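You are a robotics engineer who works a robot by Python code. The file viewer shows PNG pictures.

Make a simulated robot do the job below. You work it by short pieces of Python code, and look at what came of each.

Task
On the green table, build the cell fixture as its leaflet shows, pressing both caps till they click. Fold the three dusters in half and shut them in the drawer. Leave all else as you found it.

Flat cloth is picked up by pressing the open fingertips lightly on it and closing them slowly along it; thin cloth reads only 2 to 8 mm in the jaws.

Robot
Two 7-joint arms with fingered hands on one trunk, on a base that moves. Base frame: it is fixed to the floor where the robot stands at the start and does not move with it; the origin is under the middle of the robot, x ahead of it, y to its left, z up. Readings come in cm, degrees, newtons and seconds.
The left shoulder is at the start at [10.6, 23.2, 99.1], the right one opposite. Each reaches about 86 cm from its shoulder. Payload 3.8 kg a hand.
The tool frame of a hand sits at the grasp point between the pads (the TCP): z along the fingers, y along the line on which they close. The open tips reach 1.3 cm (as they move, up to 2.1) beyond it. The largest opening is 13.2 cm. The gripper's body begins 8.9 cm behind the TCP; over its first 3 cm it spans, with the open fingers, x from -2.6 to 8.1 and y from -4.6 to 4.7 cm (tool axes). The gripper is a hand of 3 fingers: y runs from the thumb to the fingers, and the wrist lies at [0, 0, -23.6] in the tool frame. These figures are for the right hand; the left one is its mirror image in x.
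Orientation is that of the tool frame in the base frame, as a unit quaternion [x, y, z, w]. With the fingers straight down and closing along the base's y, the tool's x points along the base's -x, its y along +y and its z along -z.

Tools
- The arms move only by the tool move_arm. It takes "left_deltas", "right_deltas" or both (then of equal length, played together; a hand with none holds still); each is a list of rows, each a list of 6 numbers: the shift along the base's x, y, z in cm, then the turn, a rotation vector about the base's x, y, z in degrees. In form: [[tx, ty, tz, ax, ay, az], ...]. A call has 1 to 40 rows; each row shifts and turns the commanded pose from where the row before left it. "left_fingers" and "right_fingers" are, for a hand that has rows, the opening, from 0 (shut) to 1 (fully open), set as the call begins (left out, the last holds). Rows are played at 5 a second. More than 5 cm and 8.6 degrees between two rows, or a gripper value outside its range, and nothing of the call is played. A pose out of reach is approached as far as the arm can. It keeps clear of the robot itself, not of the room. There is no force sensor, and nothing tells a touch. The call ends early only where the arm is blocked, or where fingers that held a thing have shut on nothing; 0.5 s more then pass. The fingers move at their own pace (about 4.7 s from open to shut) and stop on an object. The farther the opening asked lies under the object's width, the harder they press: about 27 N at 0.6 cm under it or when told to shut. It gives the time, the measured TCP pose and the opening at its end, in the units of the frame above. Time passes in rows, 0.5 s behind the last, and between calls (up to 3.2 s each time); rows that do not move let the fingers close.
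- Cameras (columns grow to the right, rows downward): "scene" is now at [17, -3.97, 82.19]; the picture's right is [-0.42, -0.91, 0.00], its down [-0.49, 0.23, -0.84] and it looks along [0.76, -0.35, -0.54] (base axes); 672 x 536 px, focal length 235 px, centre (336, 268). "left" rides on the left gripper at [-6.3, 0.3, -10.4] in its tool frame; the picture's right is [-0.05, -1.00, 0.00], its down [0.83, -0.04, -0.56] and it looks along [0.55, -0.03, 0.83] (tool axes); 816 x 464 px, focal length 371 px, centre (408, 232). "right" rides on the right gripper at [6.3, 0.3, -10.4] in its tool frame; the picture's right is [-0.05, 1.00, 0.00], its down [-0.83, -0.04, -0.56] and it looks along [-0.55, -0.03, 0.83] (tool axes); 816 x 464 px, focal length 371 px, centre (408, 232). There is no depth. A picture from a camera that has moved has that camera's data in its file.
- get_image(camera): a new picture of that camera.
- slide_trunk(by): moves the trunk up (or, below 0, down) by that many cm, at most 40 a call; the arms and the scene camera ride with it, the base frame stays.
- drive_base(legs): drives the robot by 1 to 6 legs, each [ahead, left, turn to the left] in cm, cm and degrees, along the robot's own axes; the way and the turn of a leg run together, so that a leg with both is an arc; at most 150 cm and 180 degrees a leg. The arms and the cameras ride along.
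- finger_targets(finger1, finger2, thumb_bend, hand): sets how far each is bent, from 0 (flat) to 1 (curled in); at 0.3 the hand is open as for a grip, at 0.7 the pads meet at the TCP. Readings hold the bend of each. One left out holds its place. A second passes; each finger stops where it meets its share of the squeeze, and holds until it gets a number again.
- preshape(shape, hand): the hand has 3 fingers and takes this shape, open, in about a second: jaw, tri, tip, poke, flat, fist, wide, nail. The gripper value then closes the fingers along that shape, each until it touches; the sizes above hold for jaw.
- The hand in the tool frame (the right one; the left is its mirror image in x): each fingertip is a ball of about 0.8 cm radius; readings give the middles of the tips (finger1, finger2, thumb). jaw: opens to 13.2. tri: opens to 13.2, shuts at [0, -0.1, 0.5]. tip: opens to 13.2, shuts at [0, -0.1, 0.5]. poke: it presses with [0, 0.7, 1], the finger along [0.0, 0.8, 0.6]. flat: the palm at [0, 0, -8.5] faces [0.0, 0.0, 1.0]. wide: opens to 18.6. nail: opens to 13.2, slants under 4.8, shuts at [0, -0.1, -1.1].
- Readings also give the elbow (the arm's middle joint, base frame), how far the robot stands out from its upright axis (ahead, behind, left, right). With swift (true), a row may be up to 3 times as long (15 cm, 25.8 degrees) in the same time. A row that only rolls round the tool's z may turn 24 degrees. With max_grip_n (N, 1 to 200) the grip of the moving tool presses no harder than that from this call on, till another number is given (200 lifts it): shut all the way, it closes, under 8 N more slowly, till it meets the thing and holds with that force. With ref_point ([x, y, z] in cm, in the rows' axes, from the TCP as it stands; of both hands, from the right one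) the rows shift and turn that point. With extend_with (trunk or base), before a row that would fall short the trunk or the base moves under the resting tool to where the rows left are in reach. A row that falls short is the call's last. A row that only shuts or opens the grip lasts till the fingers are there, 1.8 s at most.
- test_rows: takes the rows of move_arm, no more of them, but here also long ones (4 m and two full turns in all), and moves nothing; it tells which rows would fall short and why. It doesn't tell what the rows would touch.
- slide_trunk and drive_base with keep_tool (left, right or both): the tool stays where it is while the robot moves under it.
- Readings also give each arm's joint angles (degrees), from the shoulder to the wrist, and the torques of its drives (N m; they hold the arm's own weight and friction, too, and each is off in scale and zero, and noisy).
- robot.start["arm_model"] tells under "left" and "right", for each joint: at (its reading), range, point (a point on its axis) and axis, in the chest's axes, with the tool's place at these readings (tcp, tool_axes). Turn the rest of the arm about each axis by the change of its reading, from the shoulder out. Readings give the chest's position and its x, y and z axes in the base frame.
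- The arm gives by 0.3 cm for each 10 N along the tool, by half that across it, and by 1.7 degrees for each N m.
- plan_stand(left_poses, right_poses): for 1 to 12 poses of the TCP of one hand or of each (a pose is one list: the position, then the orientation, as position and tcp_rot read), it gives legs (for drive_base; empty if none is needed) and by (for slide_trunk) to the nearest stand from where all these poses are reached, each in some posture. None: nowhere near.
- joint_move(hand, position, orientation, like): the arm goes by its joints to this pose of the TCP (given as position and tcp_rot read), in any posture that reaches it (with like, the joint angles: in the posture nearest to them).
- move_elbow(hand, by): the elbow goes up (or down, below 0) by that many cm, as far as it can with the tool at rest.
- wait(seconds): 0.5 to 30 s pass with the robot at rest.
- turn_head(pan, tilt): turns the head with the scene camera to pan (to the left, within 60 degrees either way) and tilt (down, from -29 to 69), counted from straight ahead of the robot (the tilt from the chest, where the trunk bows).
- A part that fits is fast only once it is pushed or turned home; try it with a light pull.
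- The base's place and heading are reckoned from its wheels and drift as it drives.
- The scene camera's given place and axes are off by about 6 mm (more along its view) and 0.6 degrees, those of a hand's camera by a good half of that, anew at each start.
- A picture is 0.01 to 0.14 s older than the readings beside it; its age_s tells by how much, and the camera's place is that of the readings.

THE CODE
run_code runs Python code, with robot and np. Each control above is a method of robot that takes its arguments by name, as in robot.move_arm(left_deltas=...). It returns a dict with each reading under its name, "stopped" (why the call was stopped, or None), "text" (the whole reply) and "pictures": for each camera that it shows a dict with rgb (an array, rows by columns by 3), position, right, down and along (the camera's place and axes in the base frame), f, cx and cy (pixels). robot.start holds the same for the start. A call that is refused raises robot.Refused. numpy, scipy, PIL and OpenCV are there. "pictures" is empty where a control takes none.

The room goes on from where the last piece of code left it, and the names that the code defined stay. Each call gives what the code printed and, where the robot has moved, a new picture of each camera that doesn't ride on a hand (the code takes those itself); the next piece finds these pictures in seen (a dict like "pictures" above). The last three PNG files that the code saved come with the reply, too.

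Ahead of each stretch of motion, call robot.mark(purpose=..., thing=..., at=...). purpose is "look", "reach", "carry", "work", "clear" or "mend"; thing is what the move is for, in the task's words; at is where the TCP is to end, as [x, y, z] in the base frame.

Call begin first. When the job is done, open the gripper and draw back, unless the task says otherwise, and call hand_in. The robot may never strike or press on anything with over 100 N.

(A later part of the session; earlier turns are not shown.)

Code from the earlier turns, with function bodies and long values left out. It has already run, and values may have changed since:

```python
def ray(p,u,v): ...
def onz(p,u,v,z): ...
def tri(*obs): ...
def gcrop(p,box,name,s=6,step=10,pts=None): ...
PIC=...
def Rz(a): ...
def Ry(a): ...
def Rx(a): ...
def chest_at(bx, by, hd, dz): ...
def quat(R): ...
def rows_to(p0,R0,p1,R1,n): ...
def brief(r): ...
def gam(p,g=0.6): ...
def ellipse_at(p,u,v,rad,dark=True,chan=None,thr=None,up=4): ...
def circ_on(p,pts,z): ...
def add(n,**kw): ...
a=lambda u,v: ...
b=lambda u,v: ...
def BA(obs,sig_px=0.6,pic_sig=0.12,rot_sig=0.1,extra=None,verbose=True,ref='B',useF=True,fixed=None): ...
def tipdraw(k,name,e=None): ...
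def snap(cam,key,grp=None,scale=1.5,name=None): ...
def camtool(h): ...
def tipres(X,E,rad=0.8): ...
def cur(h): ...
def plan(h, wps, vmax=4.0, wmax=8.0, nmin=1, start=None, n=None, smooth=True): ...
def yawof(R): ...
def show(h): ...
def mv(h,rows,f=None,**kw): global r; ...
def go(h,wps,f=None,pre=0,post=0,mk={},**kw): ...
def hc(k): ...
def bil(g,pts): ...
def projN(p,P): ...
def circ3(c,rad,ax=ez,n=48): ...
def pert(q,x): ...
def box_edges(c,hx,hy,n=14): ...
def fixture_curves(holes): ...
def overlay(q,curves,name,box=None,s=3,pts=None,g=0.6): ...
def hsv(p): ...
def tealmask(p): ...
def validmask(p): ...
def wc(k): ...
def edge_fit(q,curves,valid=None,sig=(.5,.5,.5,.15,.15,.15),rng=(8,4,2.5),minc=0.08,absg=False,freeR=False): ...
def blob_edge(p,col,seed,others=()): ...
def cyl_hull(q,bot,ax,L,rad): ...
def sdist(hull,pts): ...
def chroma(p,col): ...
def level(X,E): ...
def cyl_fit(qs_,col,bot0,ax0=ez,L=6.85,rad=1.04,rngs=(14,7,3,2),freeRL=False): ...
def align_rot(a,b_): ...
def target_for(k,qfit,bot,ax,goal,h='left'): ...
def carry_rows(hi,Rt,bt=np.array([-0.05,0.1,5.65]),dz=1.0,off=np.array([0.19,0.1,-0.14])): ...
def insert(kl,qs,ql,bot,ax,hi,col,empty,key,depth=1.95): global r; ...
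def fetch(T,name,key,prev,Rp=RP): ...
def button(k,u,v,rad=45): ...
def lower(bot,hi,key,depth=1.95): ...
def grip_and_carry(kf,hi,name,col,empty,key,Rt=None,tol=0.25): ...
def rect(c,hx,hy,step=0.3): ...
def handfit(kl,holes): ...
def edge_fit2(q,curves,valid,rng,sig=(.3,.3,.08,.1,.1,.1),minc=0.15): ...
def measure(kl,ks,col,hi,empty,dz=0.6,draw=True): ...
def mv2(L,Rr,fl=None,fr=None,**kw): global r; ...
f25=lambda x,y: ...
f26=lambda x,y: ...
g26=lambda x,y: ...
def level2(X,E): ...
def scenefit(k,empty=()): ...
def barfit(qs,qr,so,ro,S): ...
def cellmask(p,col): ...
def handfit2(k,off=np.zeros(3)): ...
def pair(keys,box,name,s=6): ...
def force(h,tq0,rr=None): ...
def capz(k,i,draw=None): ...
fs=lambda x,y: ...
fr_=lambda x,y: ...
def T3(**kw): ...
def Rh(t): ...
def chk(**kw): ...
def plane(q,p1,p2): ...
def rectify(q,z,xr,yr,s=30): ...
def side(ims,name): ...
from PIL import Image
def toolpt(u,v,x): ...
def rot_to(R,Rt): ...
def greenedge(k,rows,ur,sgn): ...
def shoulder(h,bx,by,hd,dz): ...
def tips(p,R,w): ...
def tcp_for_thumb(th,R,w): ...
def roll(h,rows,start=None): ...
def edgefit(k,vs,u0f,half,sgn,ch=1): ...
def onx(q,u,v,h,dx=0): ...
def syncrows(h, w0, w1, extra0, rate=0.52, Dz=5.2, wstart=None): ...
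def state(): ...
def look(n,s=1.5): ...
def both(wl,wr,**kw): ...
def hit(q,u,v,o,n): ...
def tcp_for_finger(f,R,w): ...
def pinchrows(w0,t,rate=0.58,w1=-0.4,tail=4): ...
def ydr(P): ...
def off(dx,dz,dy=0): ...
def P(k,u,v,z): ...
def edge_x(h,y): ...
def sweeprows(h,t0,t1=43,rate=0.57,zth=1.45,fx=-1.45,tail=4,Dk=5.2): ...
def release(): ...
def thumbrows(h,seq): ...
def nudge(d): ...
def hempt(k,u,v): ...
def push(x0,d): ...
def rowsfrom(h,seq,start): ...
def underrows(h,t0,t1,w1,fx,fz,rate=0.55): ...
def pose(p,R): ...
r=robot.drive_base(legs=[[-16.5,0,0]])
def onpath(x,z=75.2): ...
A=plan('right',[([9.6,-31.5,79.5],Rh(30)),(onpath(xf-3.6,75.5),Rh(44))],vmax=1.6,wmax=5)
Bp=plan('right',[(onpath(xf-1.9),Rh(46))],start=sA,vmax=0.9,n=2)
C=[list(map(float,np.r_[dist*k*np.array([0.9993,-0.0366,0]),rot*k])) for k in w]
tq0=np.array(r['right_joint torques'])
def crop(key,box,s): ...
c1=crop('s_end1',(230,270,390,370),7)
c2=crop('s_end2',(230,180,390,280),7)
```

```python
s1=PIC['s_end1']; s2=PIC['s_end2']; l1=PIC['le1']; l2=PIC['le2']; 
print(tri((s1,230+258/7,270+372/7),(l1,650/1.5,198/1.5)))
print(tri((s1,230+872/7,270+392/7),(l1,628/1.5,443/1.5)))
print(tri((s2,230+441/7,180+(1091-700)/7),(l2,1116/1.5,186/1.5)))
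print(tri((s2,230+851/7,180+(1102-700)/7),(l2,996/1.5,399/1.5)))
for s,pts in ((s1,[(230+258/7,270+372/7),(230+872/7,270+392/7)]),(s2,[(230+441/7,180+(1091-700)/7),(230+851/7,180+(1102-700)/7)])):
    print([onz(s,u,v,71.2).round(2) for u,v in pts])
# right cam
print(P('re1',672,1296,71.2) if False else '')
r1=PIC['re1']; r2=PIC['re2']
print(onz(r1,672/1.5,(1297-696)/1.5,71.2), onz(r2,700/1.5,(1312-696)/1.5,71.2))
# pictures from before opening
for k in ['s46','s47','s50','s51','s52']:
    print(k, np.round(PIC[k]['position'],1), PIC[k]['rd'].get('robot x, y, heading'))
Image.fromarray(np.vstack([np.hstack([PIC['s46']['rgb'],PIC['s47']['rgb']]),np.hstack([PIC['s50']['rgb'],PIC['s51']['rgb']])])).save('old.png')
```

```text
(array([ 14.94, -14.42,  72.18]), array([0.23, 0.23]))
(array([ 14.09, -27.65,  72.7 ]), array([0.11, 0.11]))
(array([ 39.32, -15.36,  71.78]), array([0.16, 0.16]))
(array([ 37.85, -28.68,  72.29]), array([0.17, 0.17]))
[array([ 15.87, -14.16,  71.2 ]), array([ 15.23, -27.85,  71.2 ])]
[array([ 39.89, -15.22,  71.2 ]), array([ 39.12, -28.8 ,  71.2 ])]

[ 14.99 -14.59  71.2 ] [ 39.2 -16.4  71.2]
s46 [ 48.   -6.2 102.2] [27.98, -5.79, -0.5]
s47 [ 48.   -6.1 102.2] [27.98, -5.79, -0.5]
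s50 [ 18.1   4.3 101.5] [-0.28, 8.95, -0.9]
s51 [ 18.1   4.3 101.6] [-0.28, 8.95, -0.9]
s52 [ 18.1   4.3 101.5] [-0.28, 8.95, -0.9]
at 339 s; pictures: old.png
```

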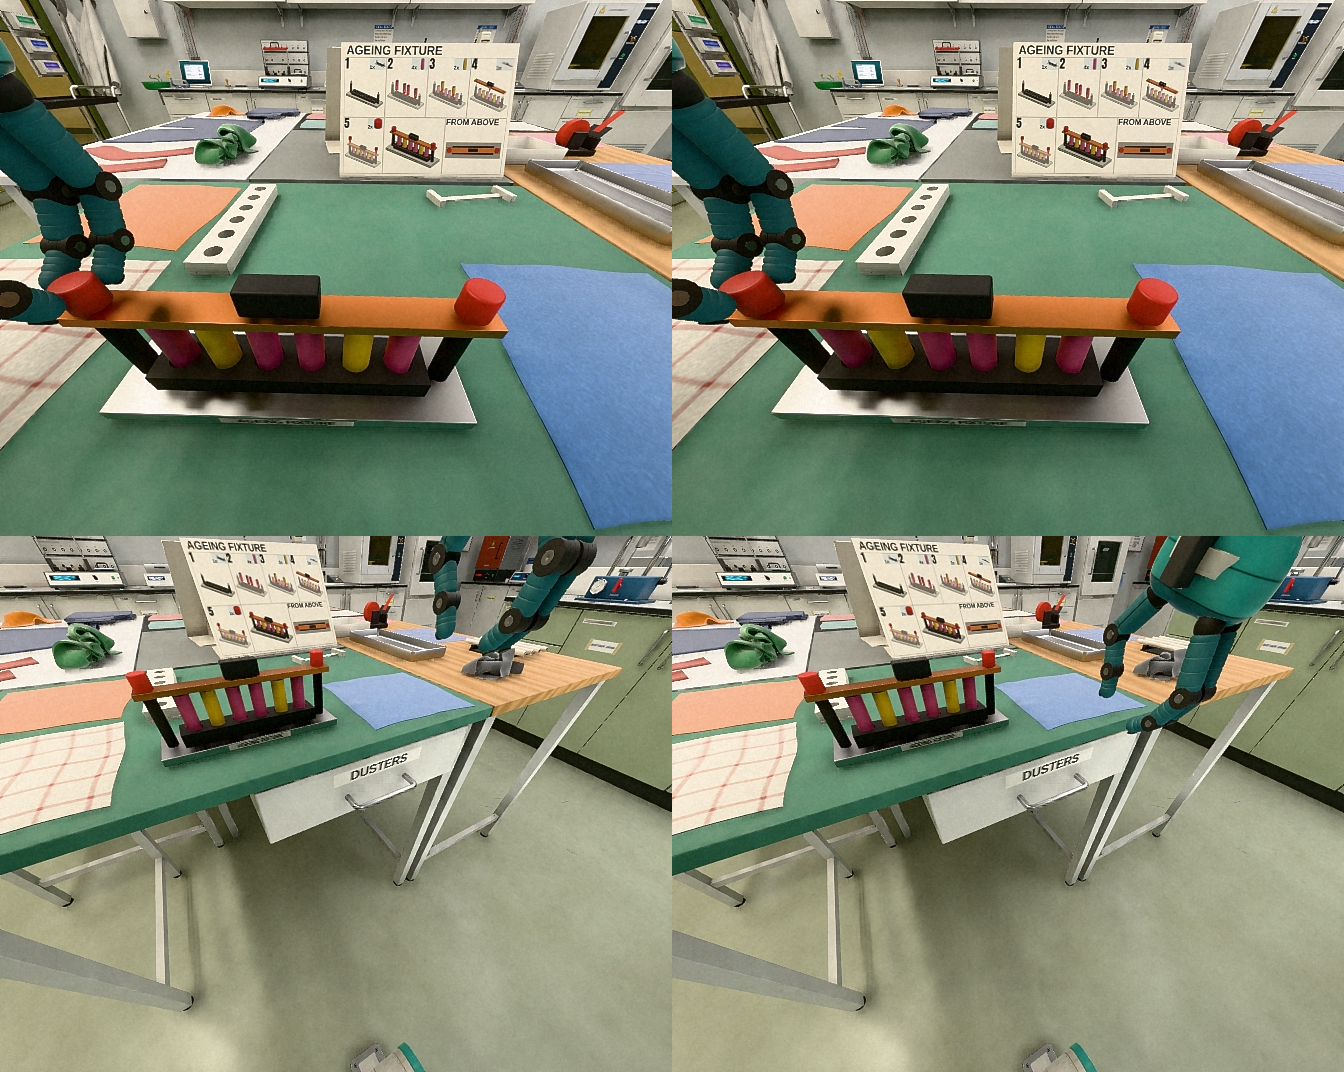

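```python
p,R=cur('right')
def ontoolx(pic,u,v,x):
    o,d=ray(pic,u,v); ot=R.T@(o-p); dt=R.T@d; t=(x-ot[0])/dt[0]; return (ot+dt*t).round(2),(o+d*t).round(2)
for nm,(u,v),x in (('th distal',(530,1025),1.0),('th mid',(364,1110),1.1),('f distal',(707,955),2.2),('f mid',(843,1035),2.3)):
    print(nm, ontoolx(r2,u/1.5,(v-696)/1.5,x))
# table edge and panel top edge: intersect planes from two cameras
def edge(pa,a1,a2,pb,b1,b2,y):
    N=[];D=[]
    for pic,q1,q2 in ((pa,a1,a2),(pb,b1,b2)):
        o,d1=ray(pic,*q1);_,d2=ray(pic,*q2);n=np.cross(d1,d2);n/=np.linalg.norm(n);N.append(n);D.append(n@o)
    N.append([0,1,0]);D.append(y)
    return np.linalg.solve(np.array(N),np.array(D)).round(2)
S=lambda u,v:(230+u/7,180+(v-700)/7)
Rr=lambda u,v:(u/1.5,(v-696)/1.5)
def onplane_y(pic,q,y):
    o,d=ray(pic,*q); return o,d
gcrop(r2,(0,0,420,464),'rc.png',s=3,step=20)
gcrop(l2,(600,150,816,464),'lc.png',s=4,step=20)
```

```text
th distal (array([ 1.  , -1.53, -1.67]), array([ 36.94, -33.49,  77.2 ]))
th mid (array([ 1.1 , -3.69, -4.02]), array([ 36.03, -33.56,  80.26]))
f distal (array([ 2.2 ,  1.65, -1.63]), array([ 35.32, -34.64,  74.46]))
f mid (array([ 2.3 ,  2.96, -4.39]), array([ 32.27, -34.63,  74.74]))
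at 339 s; pictures: rc.png, lc.png
```

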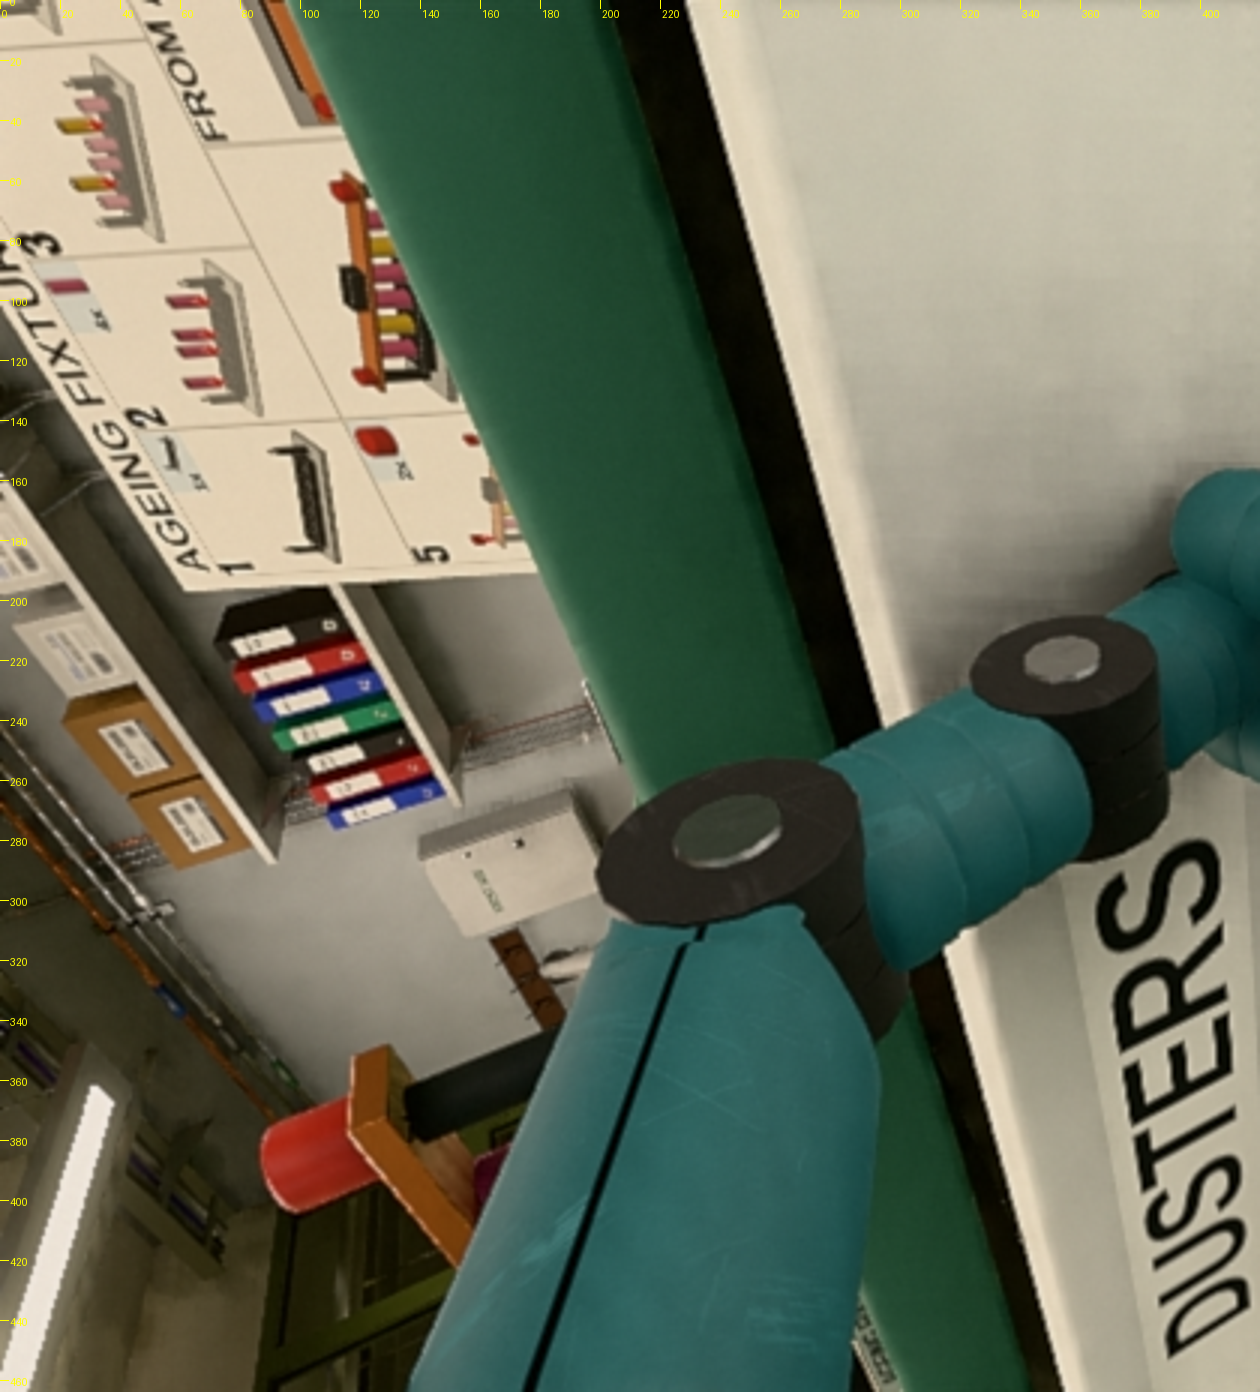

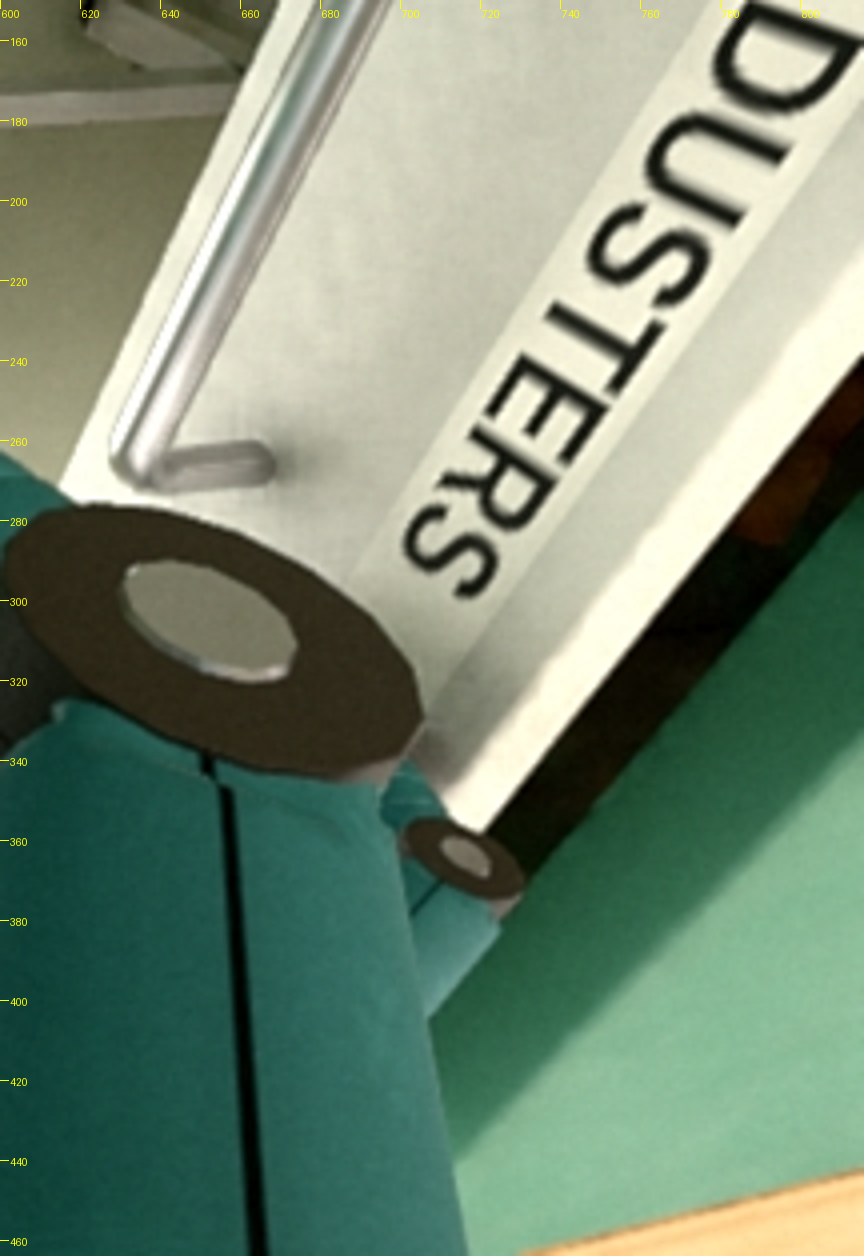

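```python
print('table top edge',edge(s2,S(0,741),S(1100,757),r2,(96,0),(196,226),-33))
print('table low edge',edge(s2,S(0,813),S(960,829),r2,(204,0),(278,248),-33))
print('panel top back',edge(s2,S(0,852),S(930,872),r2,(228,0),(294,240),-33))
print('panel top front',edge(s2,S(0,874),S(920,897),r2,(246,0),(305,236),-33))
print('panel bottom',edge(s2,S(0,1192),S(990,1215),r2,(882/1.5,0),(826/1.5,(1000-696)/1.5),-33))
```

```text
table top edge [ 42.99 -33.    81.27]
table low edge [ 43.48 -33.    78.64]
panel top back [ 41.32 -33.    78.22]
panel top front [ 40.1  -33.    77.99]
panel bottom [ 38.55 -33.    66.9 ]
at 339 s; pictures: none, as the robot has not moved
```

```python
d=np.array([0.9993,-0.0366,0])
rows=[list(d*s)+[0,0,0] for s in (0.5,0.8,0.9,0.8,0.6,0.45,0.3)]
chk(right_deltas=rows)
robot.mark(purpose='work',thing='drawer',at=[42.0,-32.7,75.1])
mv('right',rows)
print(r['stopped']); print(r['right_joint torques'], r['right_fingertips'], r['right_bend'], force('right',tq0).round(1))
look('e3')
snap('scene','s_end3',scale=2)
```

```text
right t 340.5 stop None [ 41.44 -32.65  75.06] yaw 87.9 zaxis [ 0.86 -0.03 -0.51] w 0.0 q [77.7, 24.3, -99.6, 66.1, 5.7, -53.8, -66.5]
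None
[24.9, 6.15, 8.0, -4.27, -2.49, -0.1, -0.07] [[1.25, 0.38, 0.46], [-1.18, 0.38, 0.54], [0.04, -0.06, 0.09]] [0.72, 0.72, 0.72] [12.6  2.4 -4.4]
at 341 s; pictures: scene, now.png, scene.png
```

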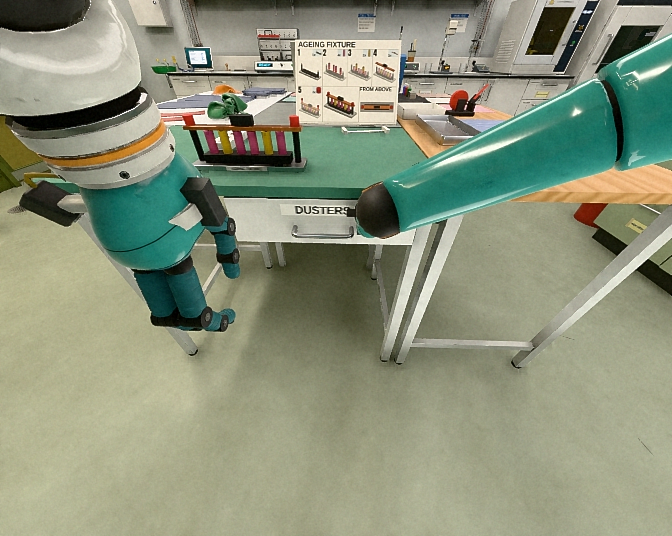

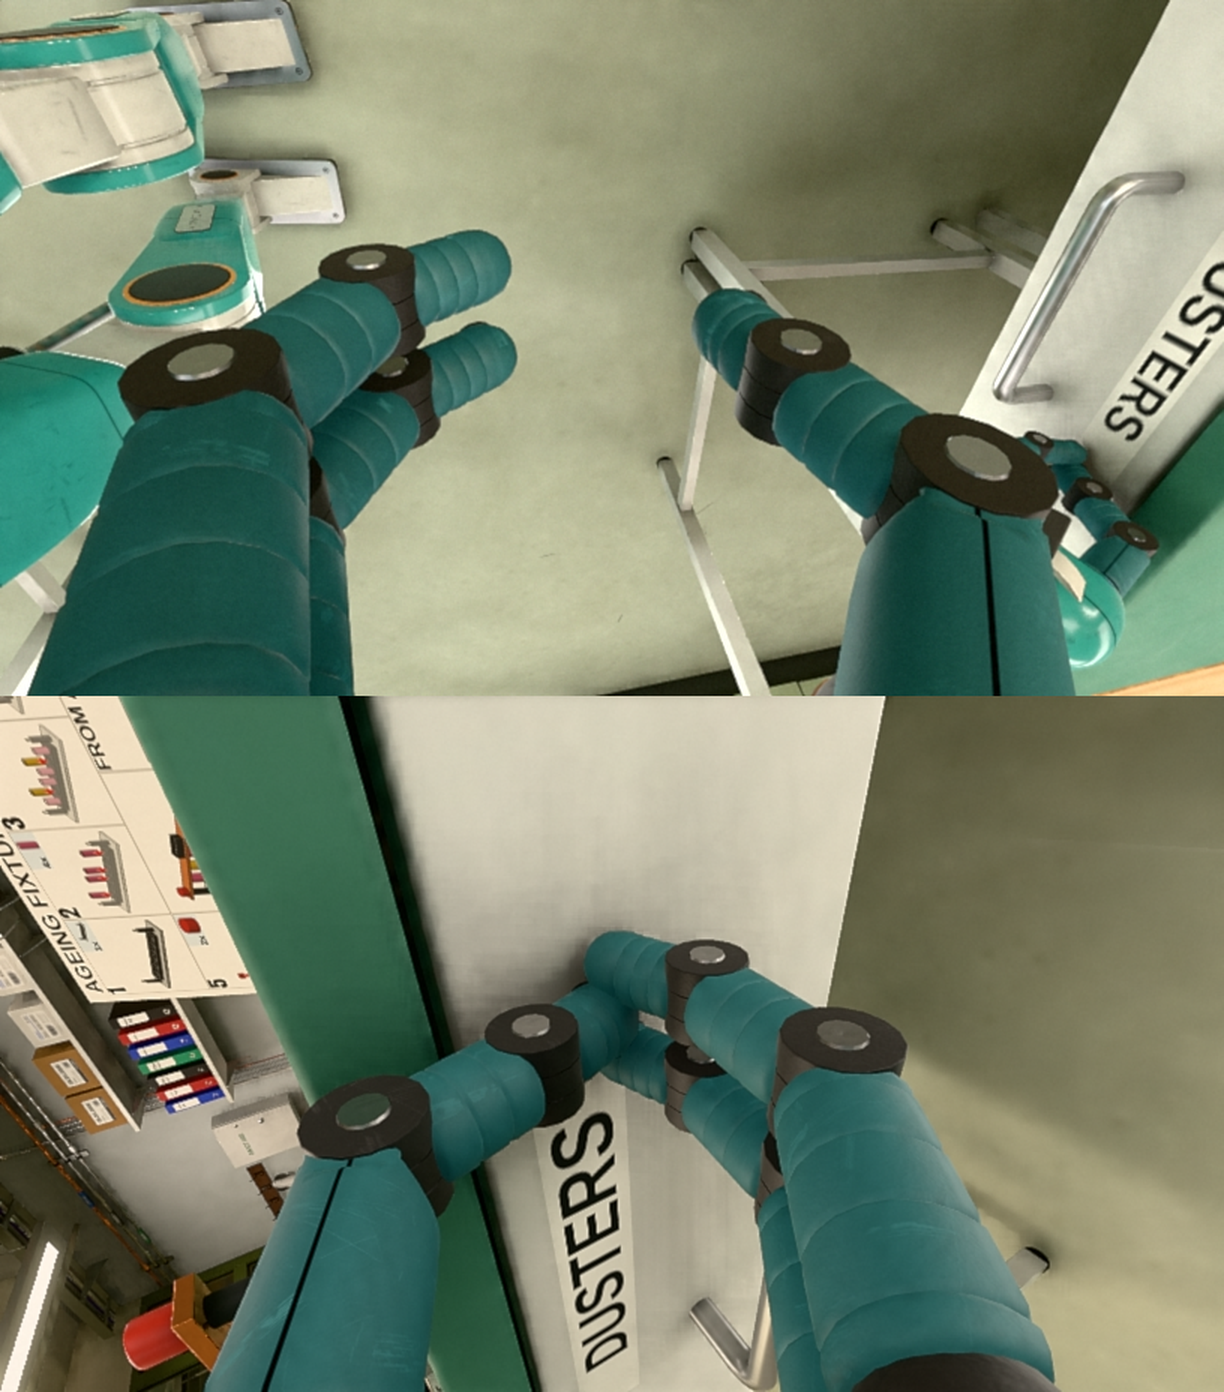

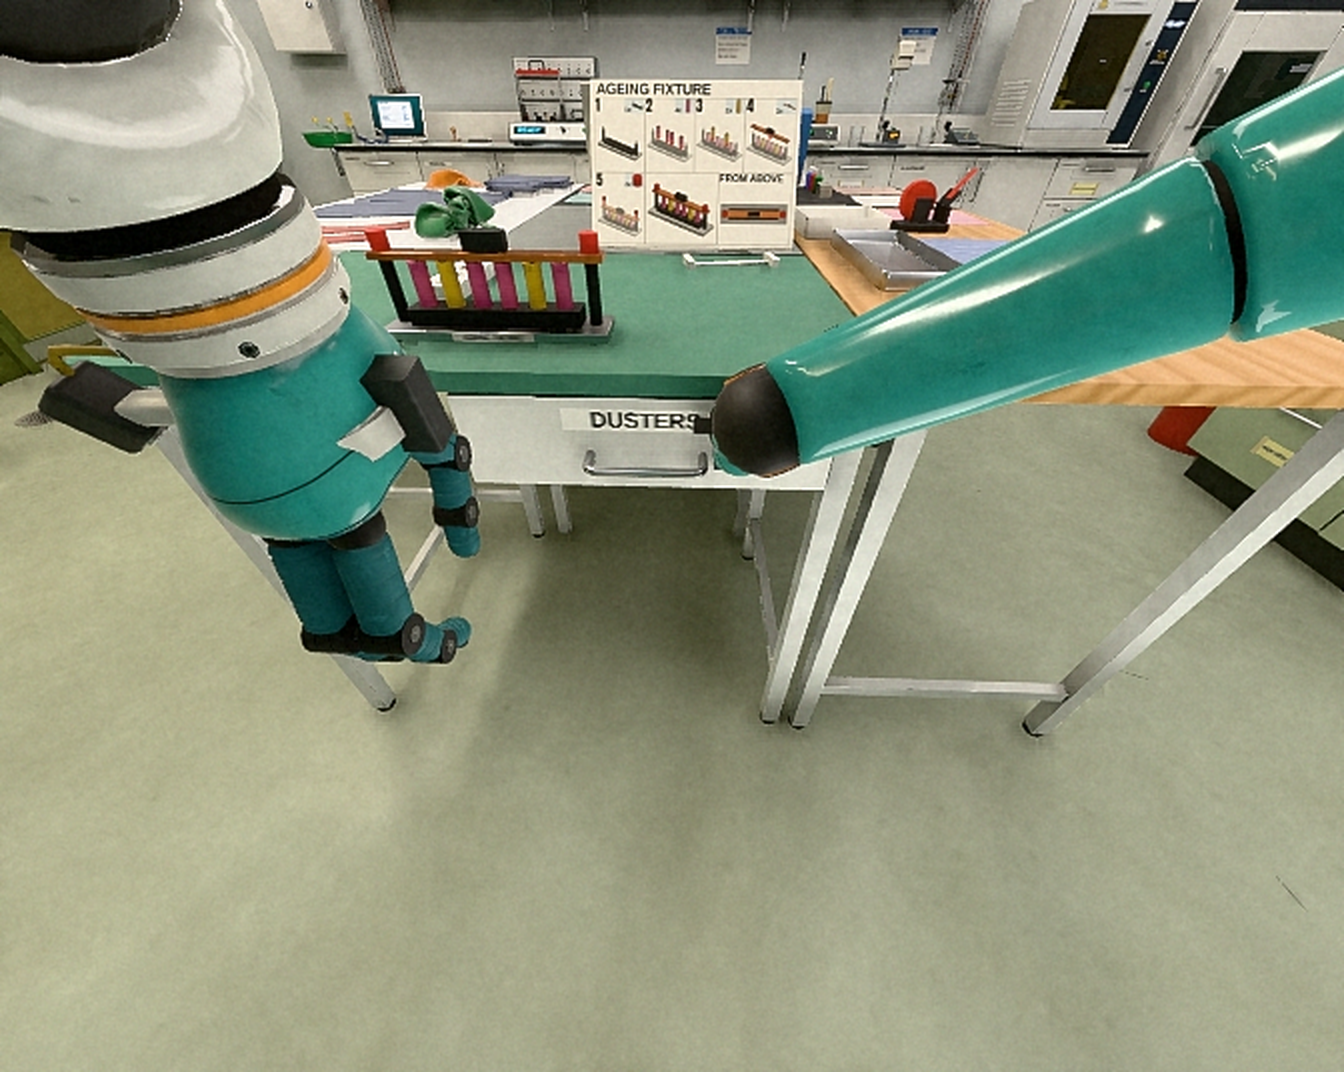

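```python
tq1=np.array(r['right_joint torques'])
rows=[list(d*s)+[0,0,0] for s in (0.3,0.25)]
robot.mark(purpose='work',thing='drawer',at=[41.9,-32.7,75.1])
mv('right',rows)
print(r['stopped']); print(r['right_joint torques'], r['right_fingertips'], r['right_bend'], force('right',tq1).round(1), r['robot x, y, heading'], r['chest position'])
look('e4')
snap('scene','s_end4',scale=0)
a_=crop('le3',(620,80,816,320),4); b_=crop('le4',(620,80,816,320),4)
Image.fromarray(np.hstack([np.array(a_),np.array(b_)])).save('cmp.png')
import cv2
def sh(k1,k2,box):
    g=lambda k:cv2.cvtColor(PIC[k]['rgb'],cv2.COLOR_RGB2GRAY)[box[1]:box[3],box[0]:box[2]].astype(np.float32)
    A_,B_=g(k1),g(k2);w=cv2.createHanningWindow(A_.shape[::-1],cv2.CV_32F)
    return np.round(cv2.phaseCorrelate(A_,B_,w)[0],2)
print('handle',sh('le3','le4',(700,100,810,190)),'legs',sh('le3','le4',(440,130,640,210)))
print('handle e2->e3',sh('le2','le3',(660,90,816,190)))
```

```text
right t 341.3 stop None [ 41.49 -32.65  75.02] yaw 88.3 zaxis [ 0.85 -0.03 -0.52] w 0.0 q [77.7, 24.1, -99.5, 65.4, 6.3, -53.2, -67.0]
None
[28.16, 8.36, 9.09, -6.95, -3.41, -0.06, -0.09] [[1.25, 0.38, 0.46], [-1.18, 0.38, 0.54], [0.04, -0.06, 0.09]] [0.72, 0.72, 0.72] [11.3  0.8 -1.8] [-25.5, -24.27, -0.4] [-25.94, -24.67, 116.99]
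handle [-0.24 -0.37] legs [-0.02 -0.09]
handle e2->e3 [40.92 -1.46]
at 341 s; pictures: scene, now.png, cmp.png
```

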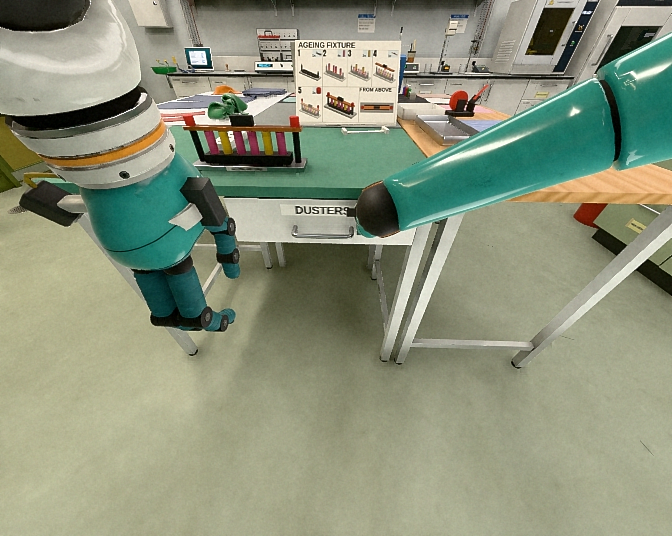

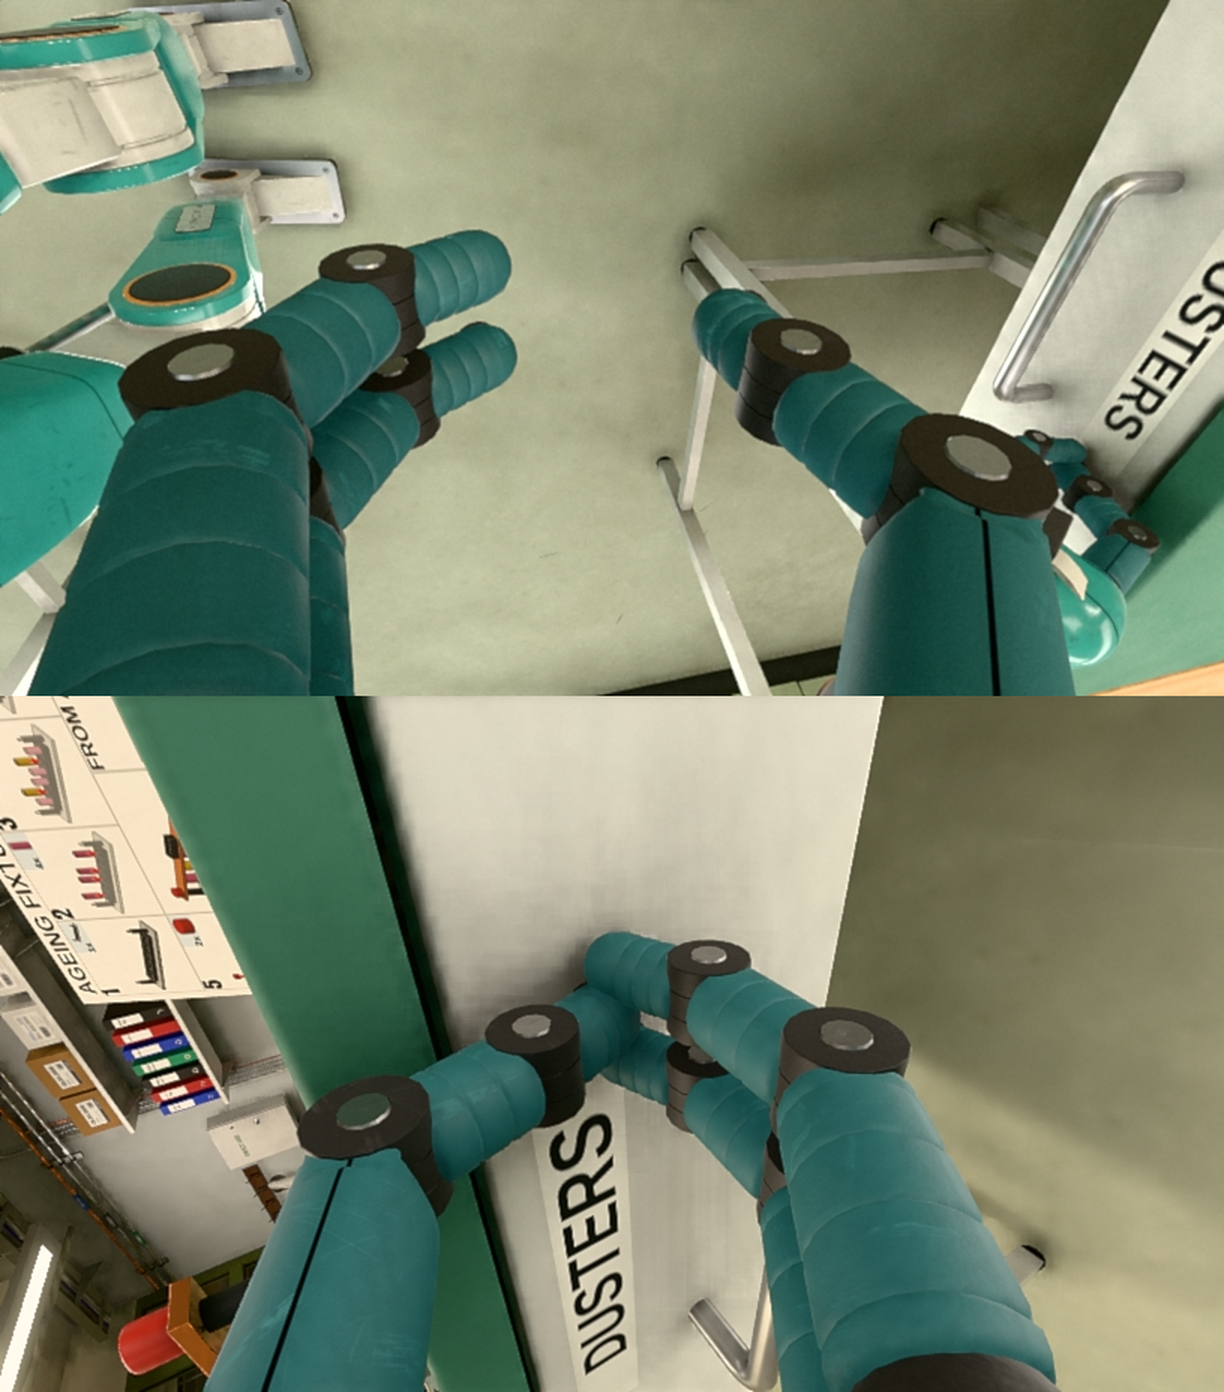

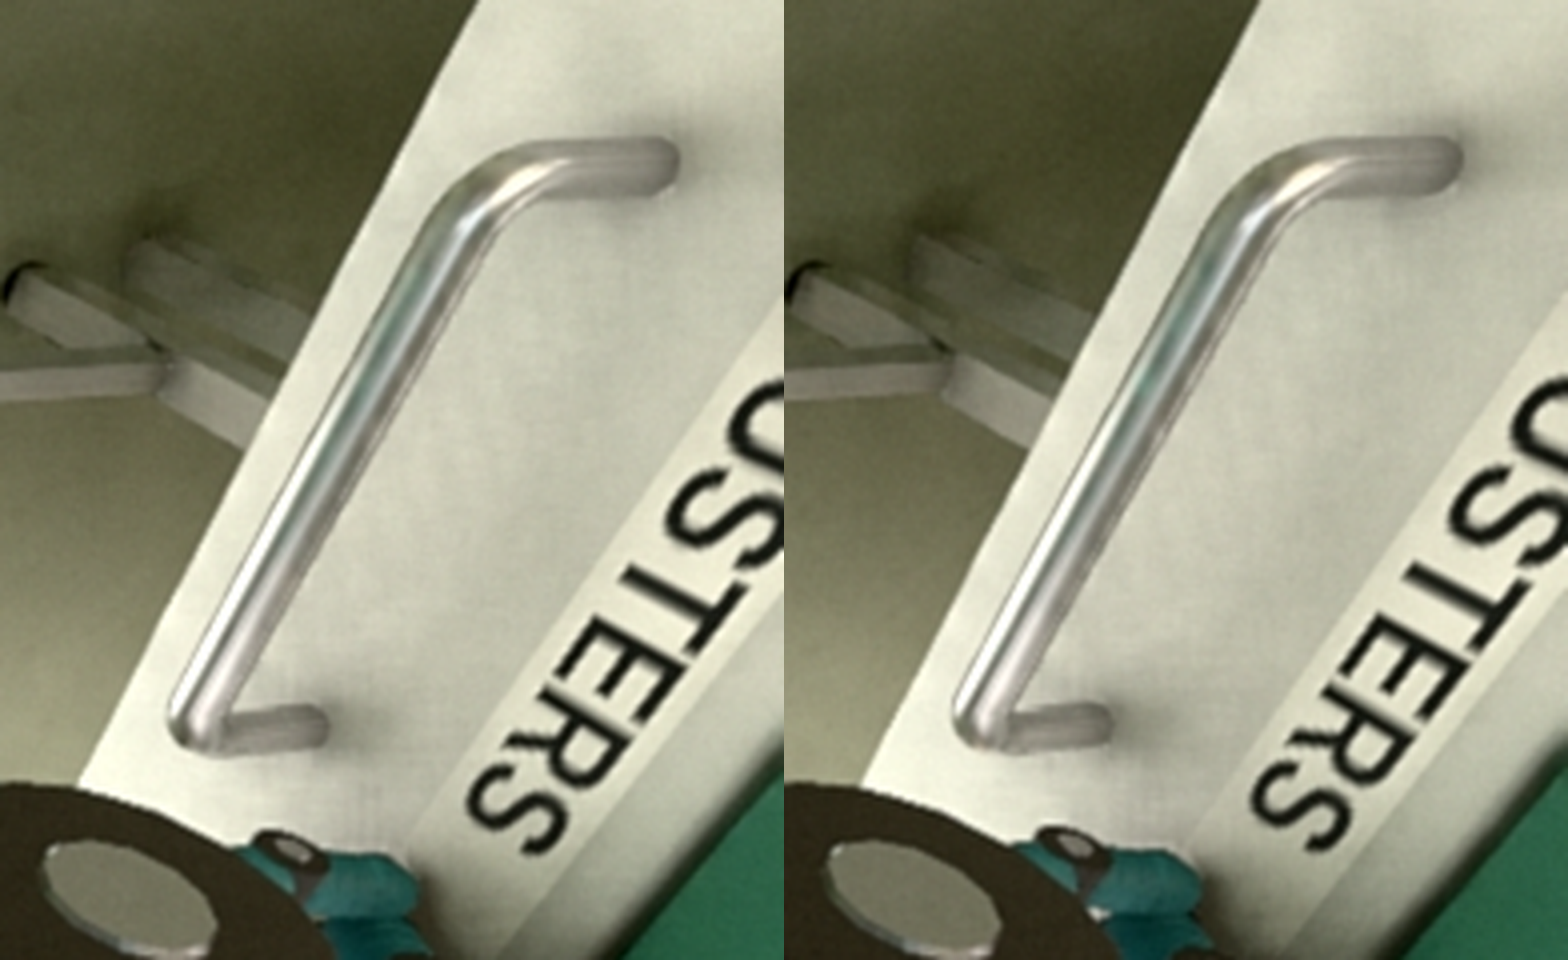

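```python
prof=np.array([0.9,1.6,2.2,2.6,2.7,2.7,2.6,2.2,1.7,1.1,0.5])
wz=np.array([0,0,0.1,0.3,0.5,0.6,0.6,0.5,0.4,0.25,0.1])
rows=[list(-d*s+np.array([0,0,z]))+[0.0366*s*0.5,s*0.5,0] for s,z in zip(prof,wz)]
L=[[0]*6 for _ in rows]
chk(right_deltas=rows)
end=np.array([43.2,-32.7,75.2])+np.sum(np.array(rows)[:,:3],0)
robot.mark(purpose='clear',thing='drawer',at=[float(x) for x in end.round(1)])
r=robot.move_arm(right_deltas=rows,left_deltas=L,right_fingers=1.0,left_fingers=1.0)
show('right');show('left')
look('e5')
snap('scene','s_end5',scale=2)
```

```text
right t 343.7 stop None [ 22.26 -31.9   78.55] yaw 88.3 zaxis [ 0.76 -0.03 -0.65] w 13.18 q [78.6, 35.7, -101.1, 113.4, 11.6, -85.1, -62.7]
left t 343.7 stop None [ 10.75 -12.97  83.94] yaw 87.4 zaxis [ 0.21 -0.01 -0.98] w 13.07 q [111.4, 49.2, -117.6, 130.3, -116.4, 54.4, 109.9]
at 344 s; pictures: scene, now.png, scene.png
```

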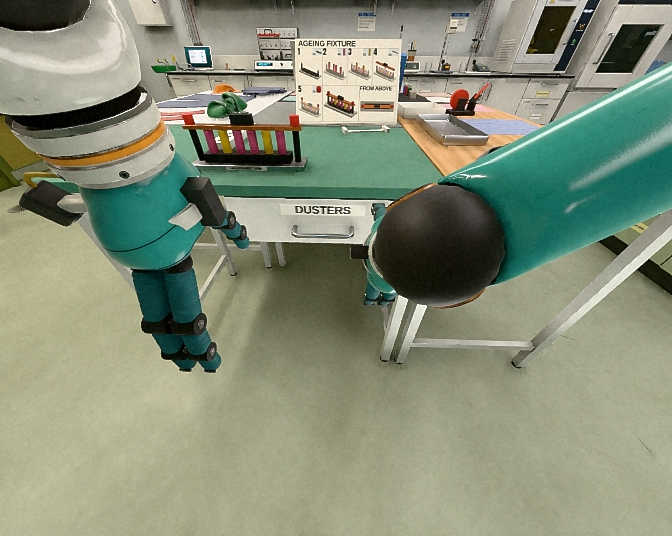

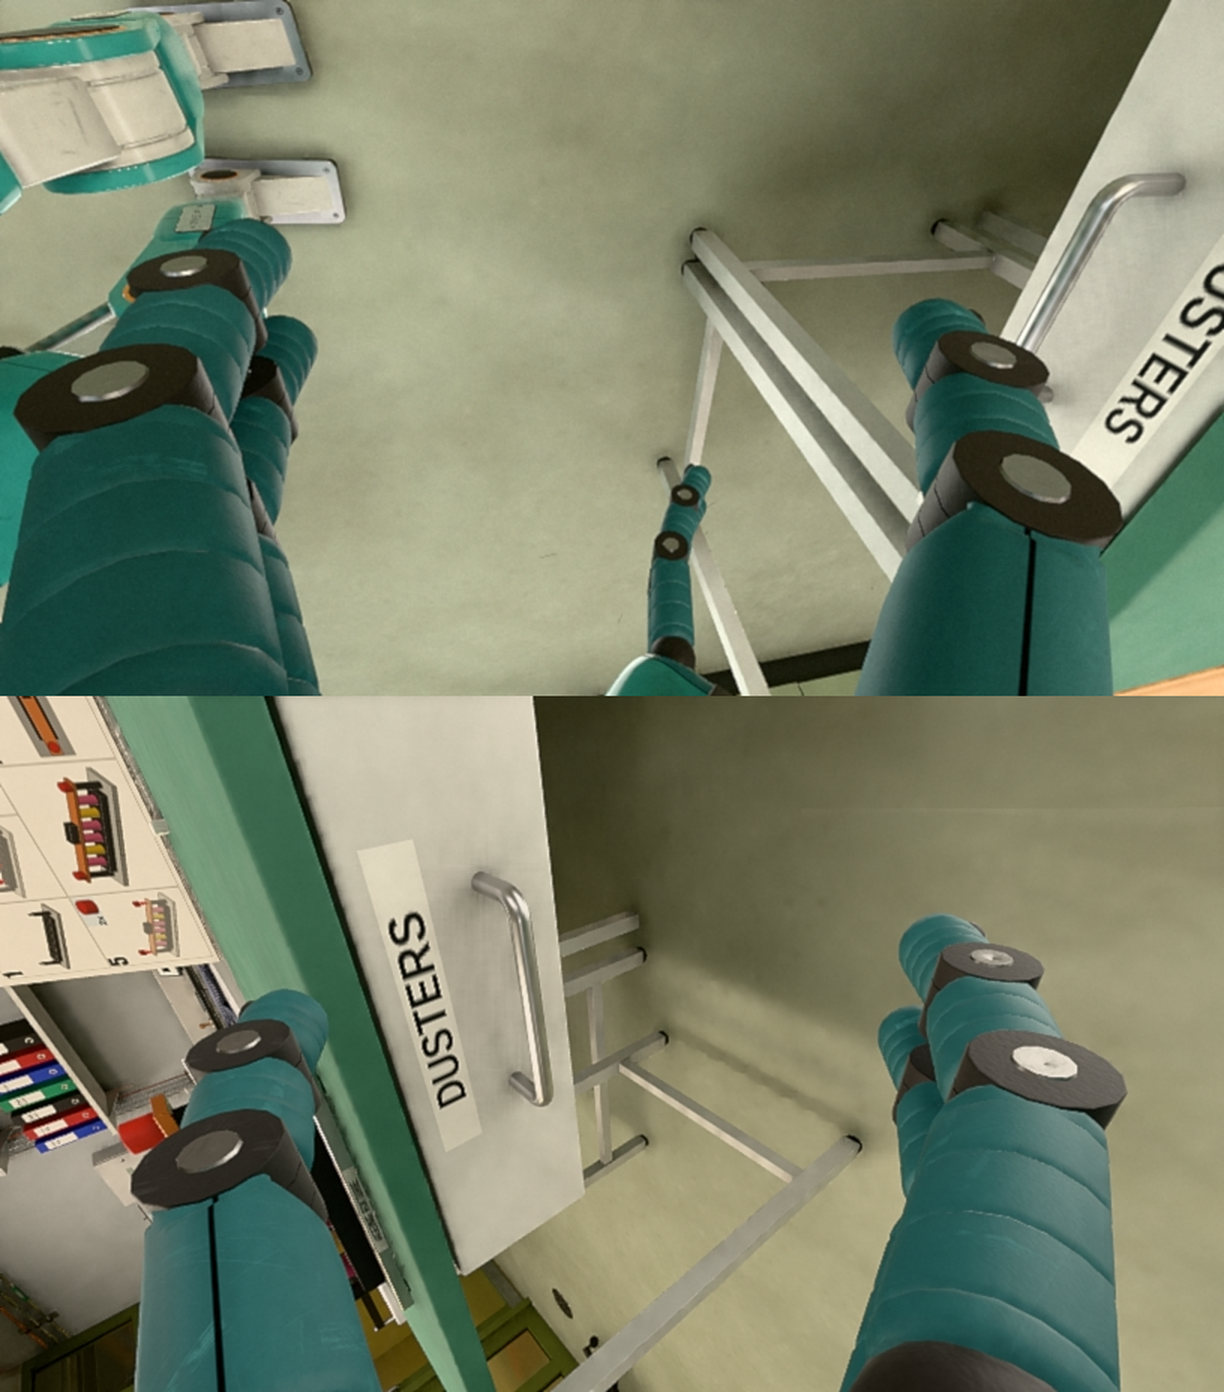

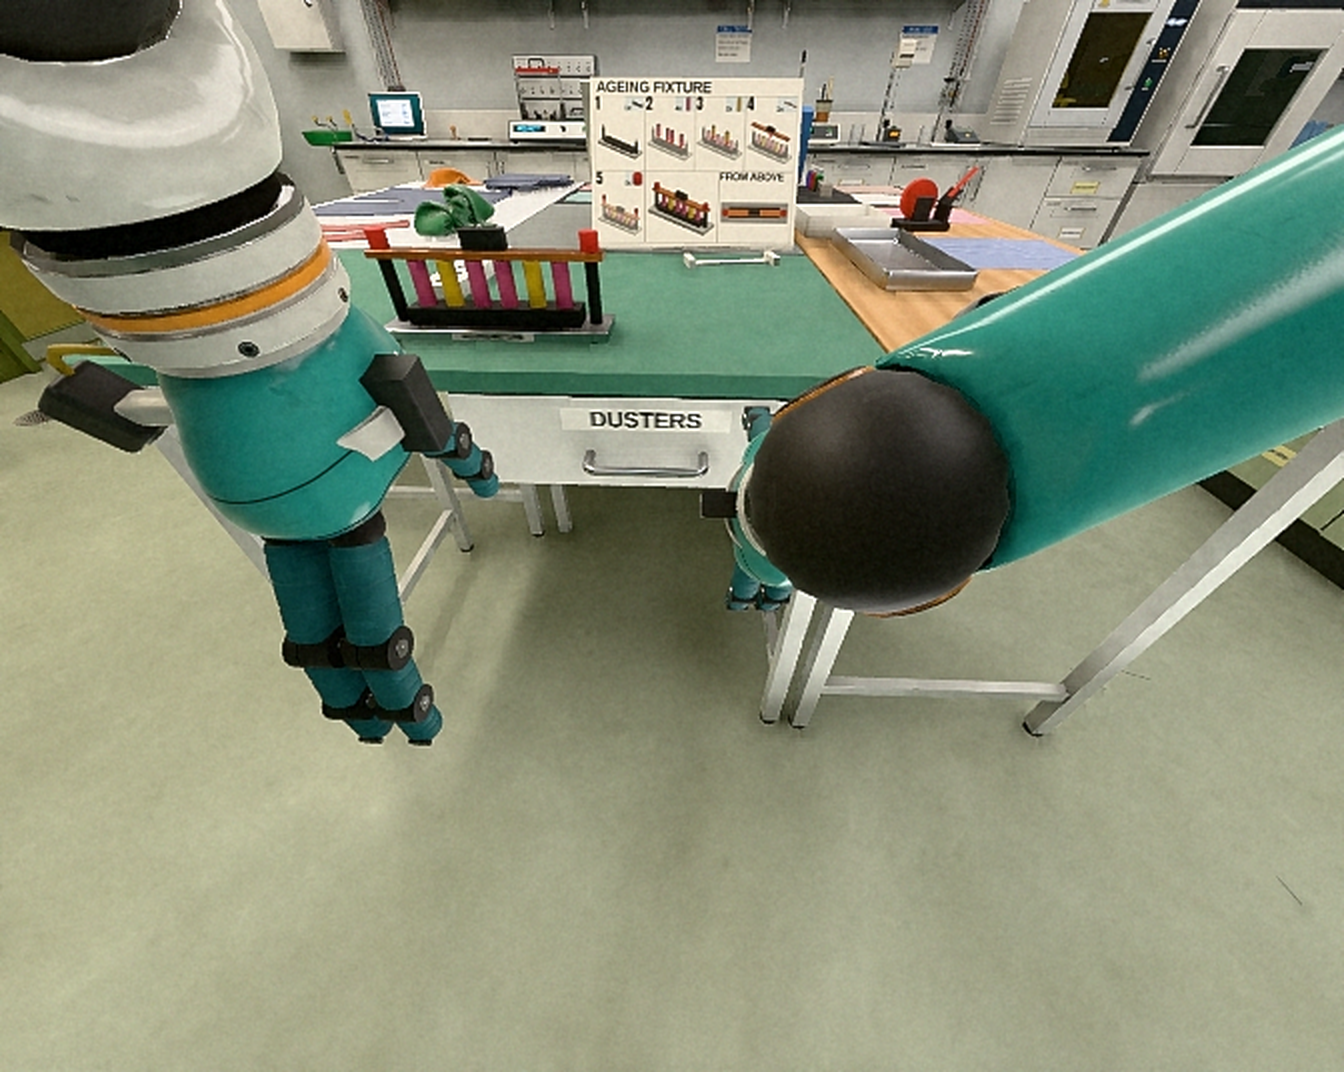

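```python
c1=crop('s46',(335,40,515,180),6); c2=crop('s_end5',(170,95,350,185),6)
Image.fromarray(np.vstack([np.array(c1),np.array(c2)])).save('cmp.png')
print('handle shift since release',sh('le4','le5',(700,100,810,190)))
```

```text
handle shift since release [0.12 1.45]
at 344 s; pictures: cmp.png
```

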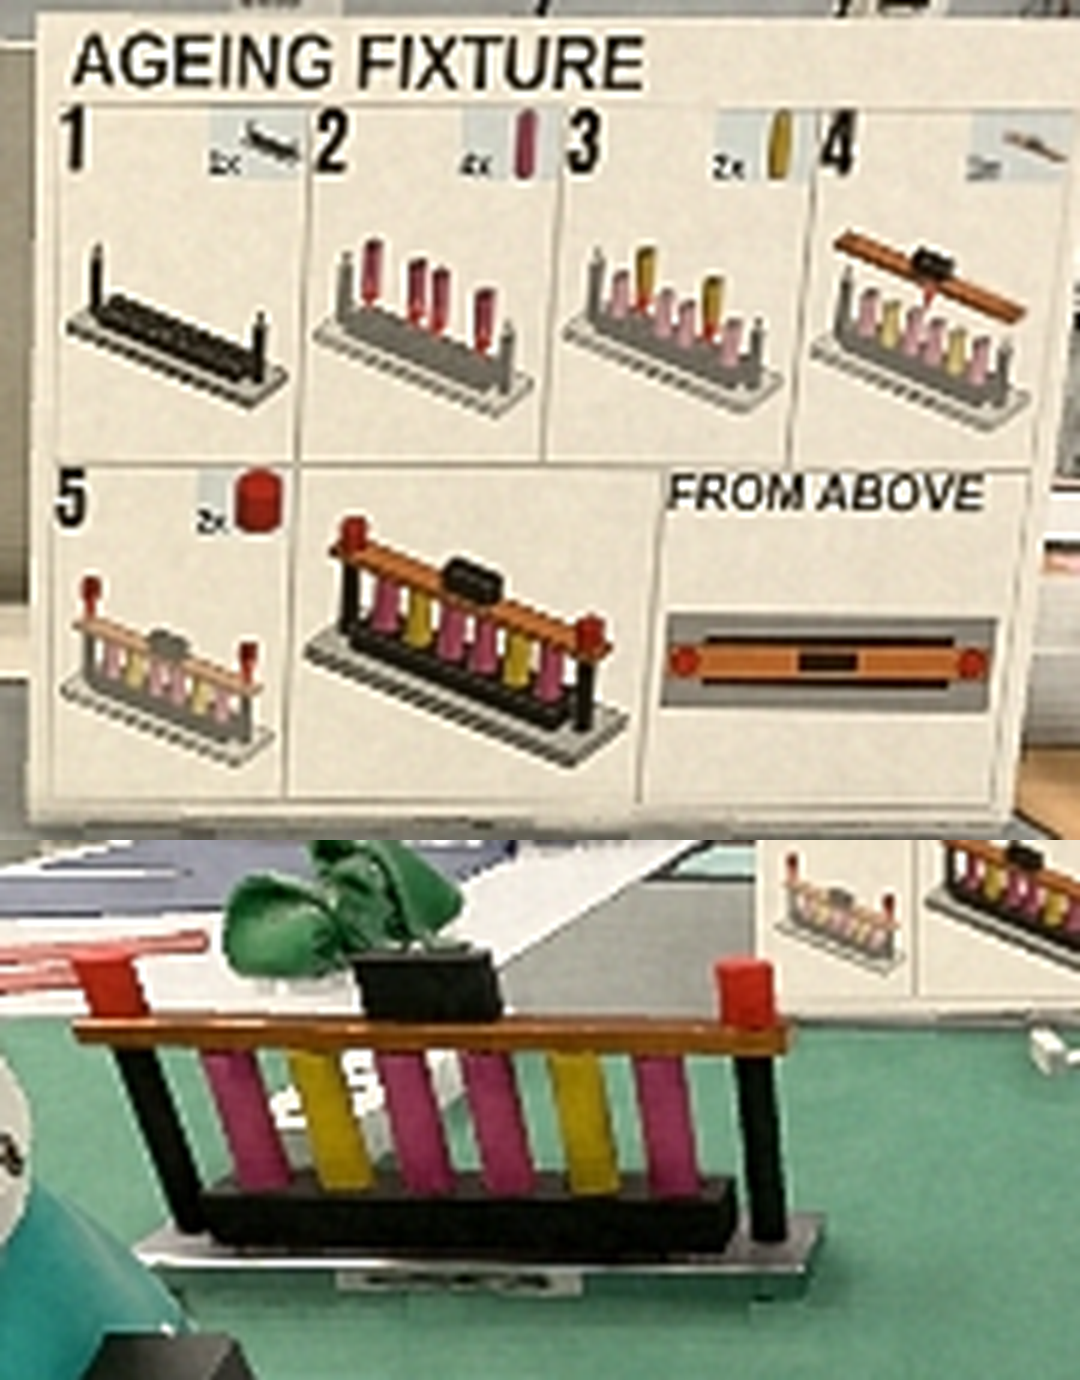

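Request:
hand_in()

```text
Handed in.
```

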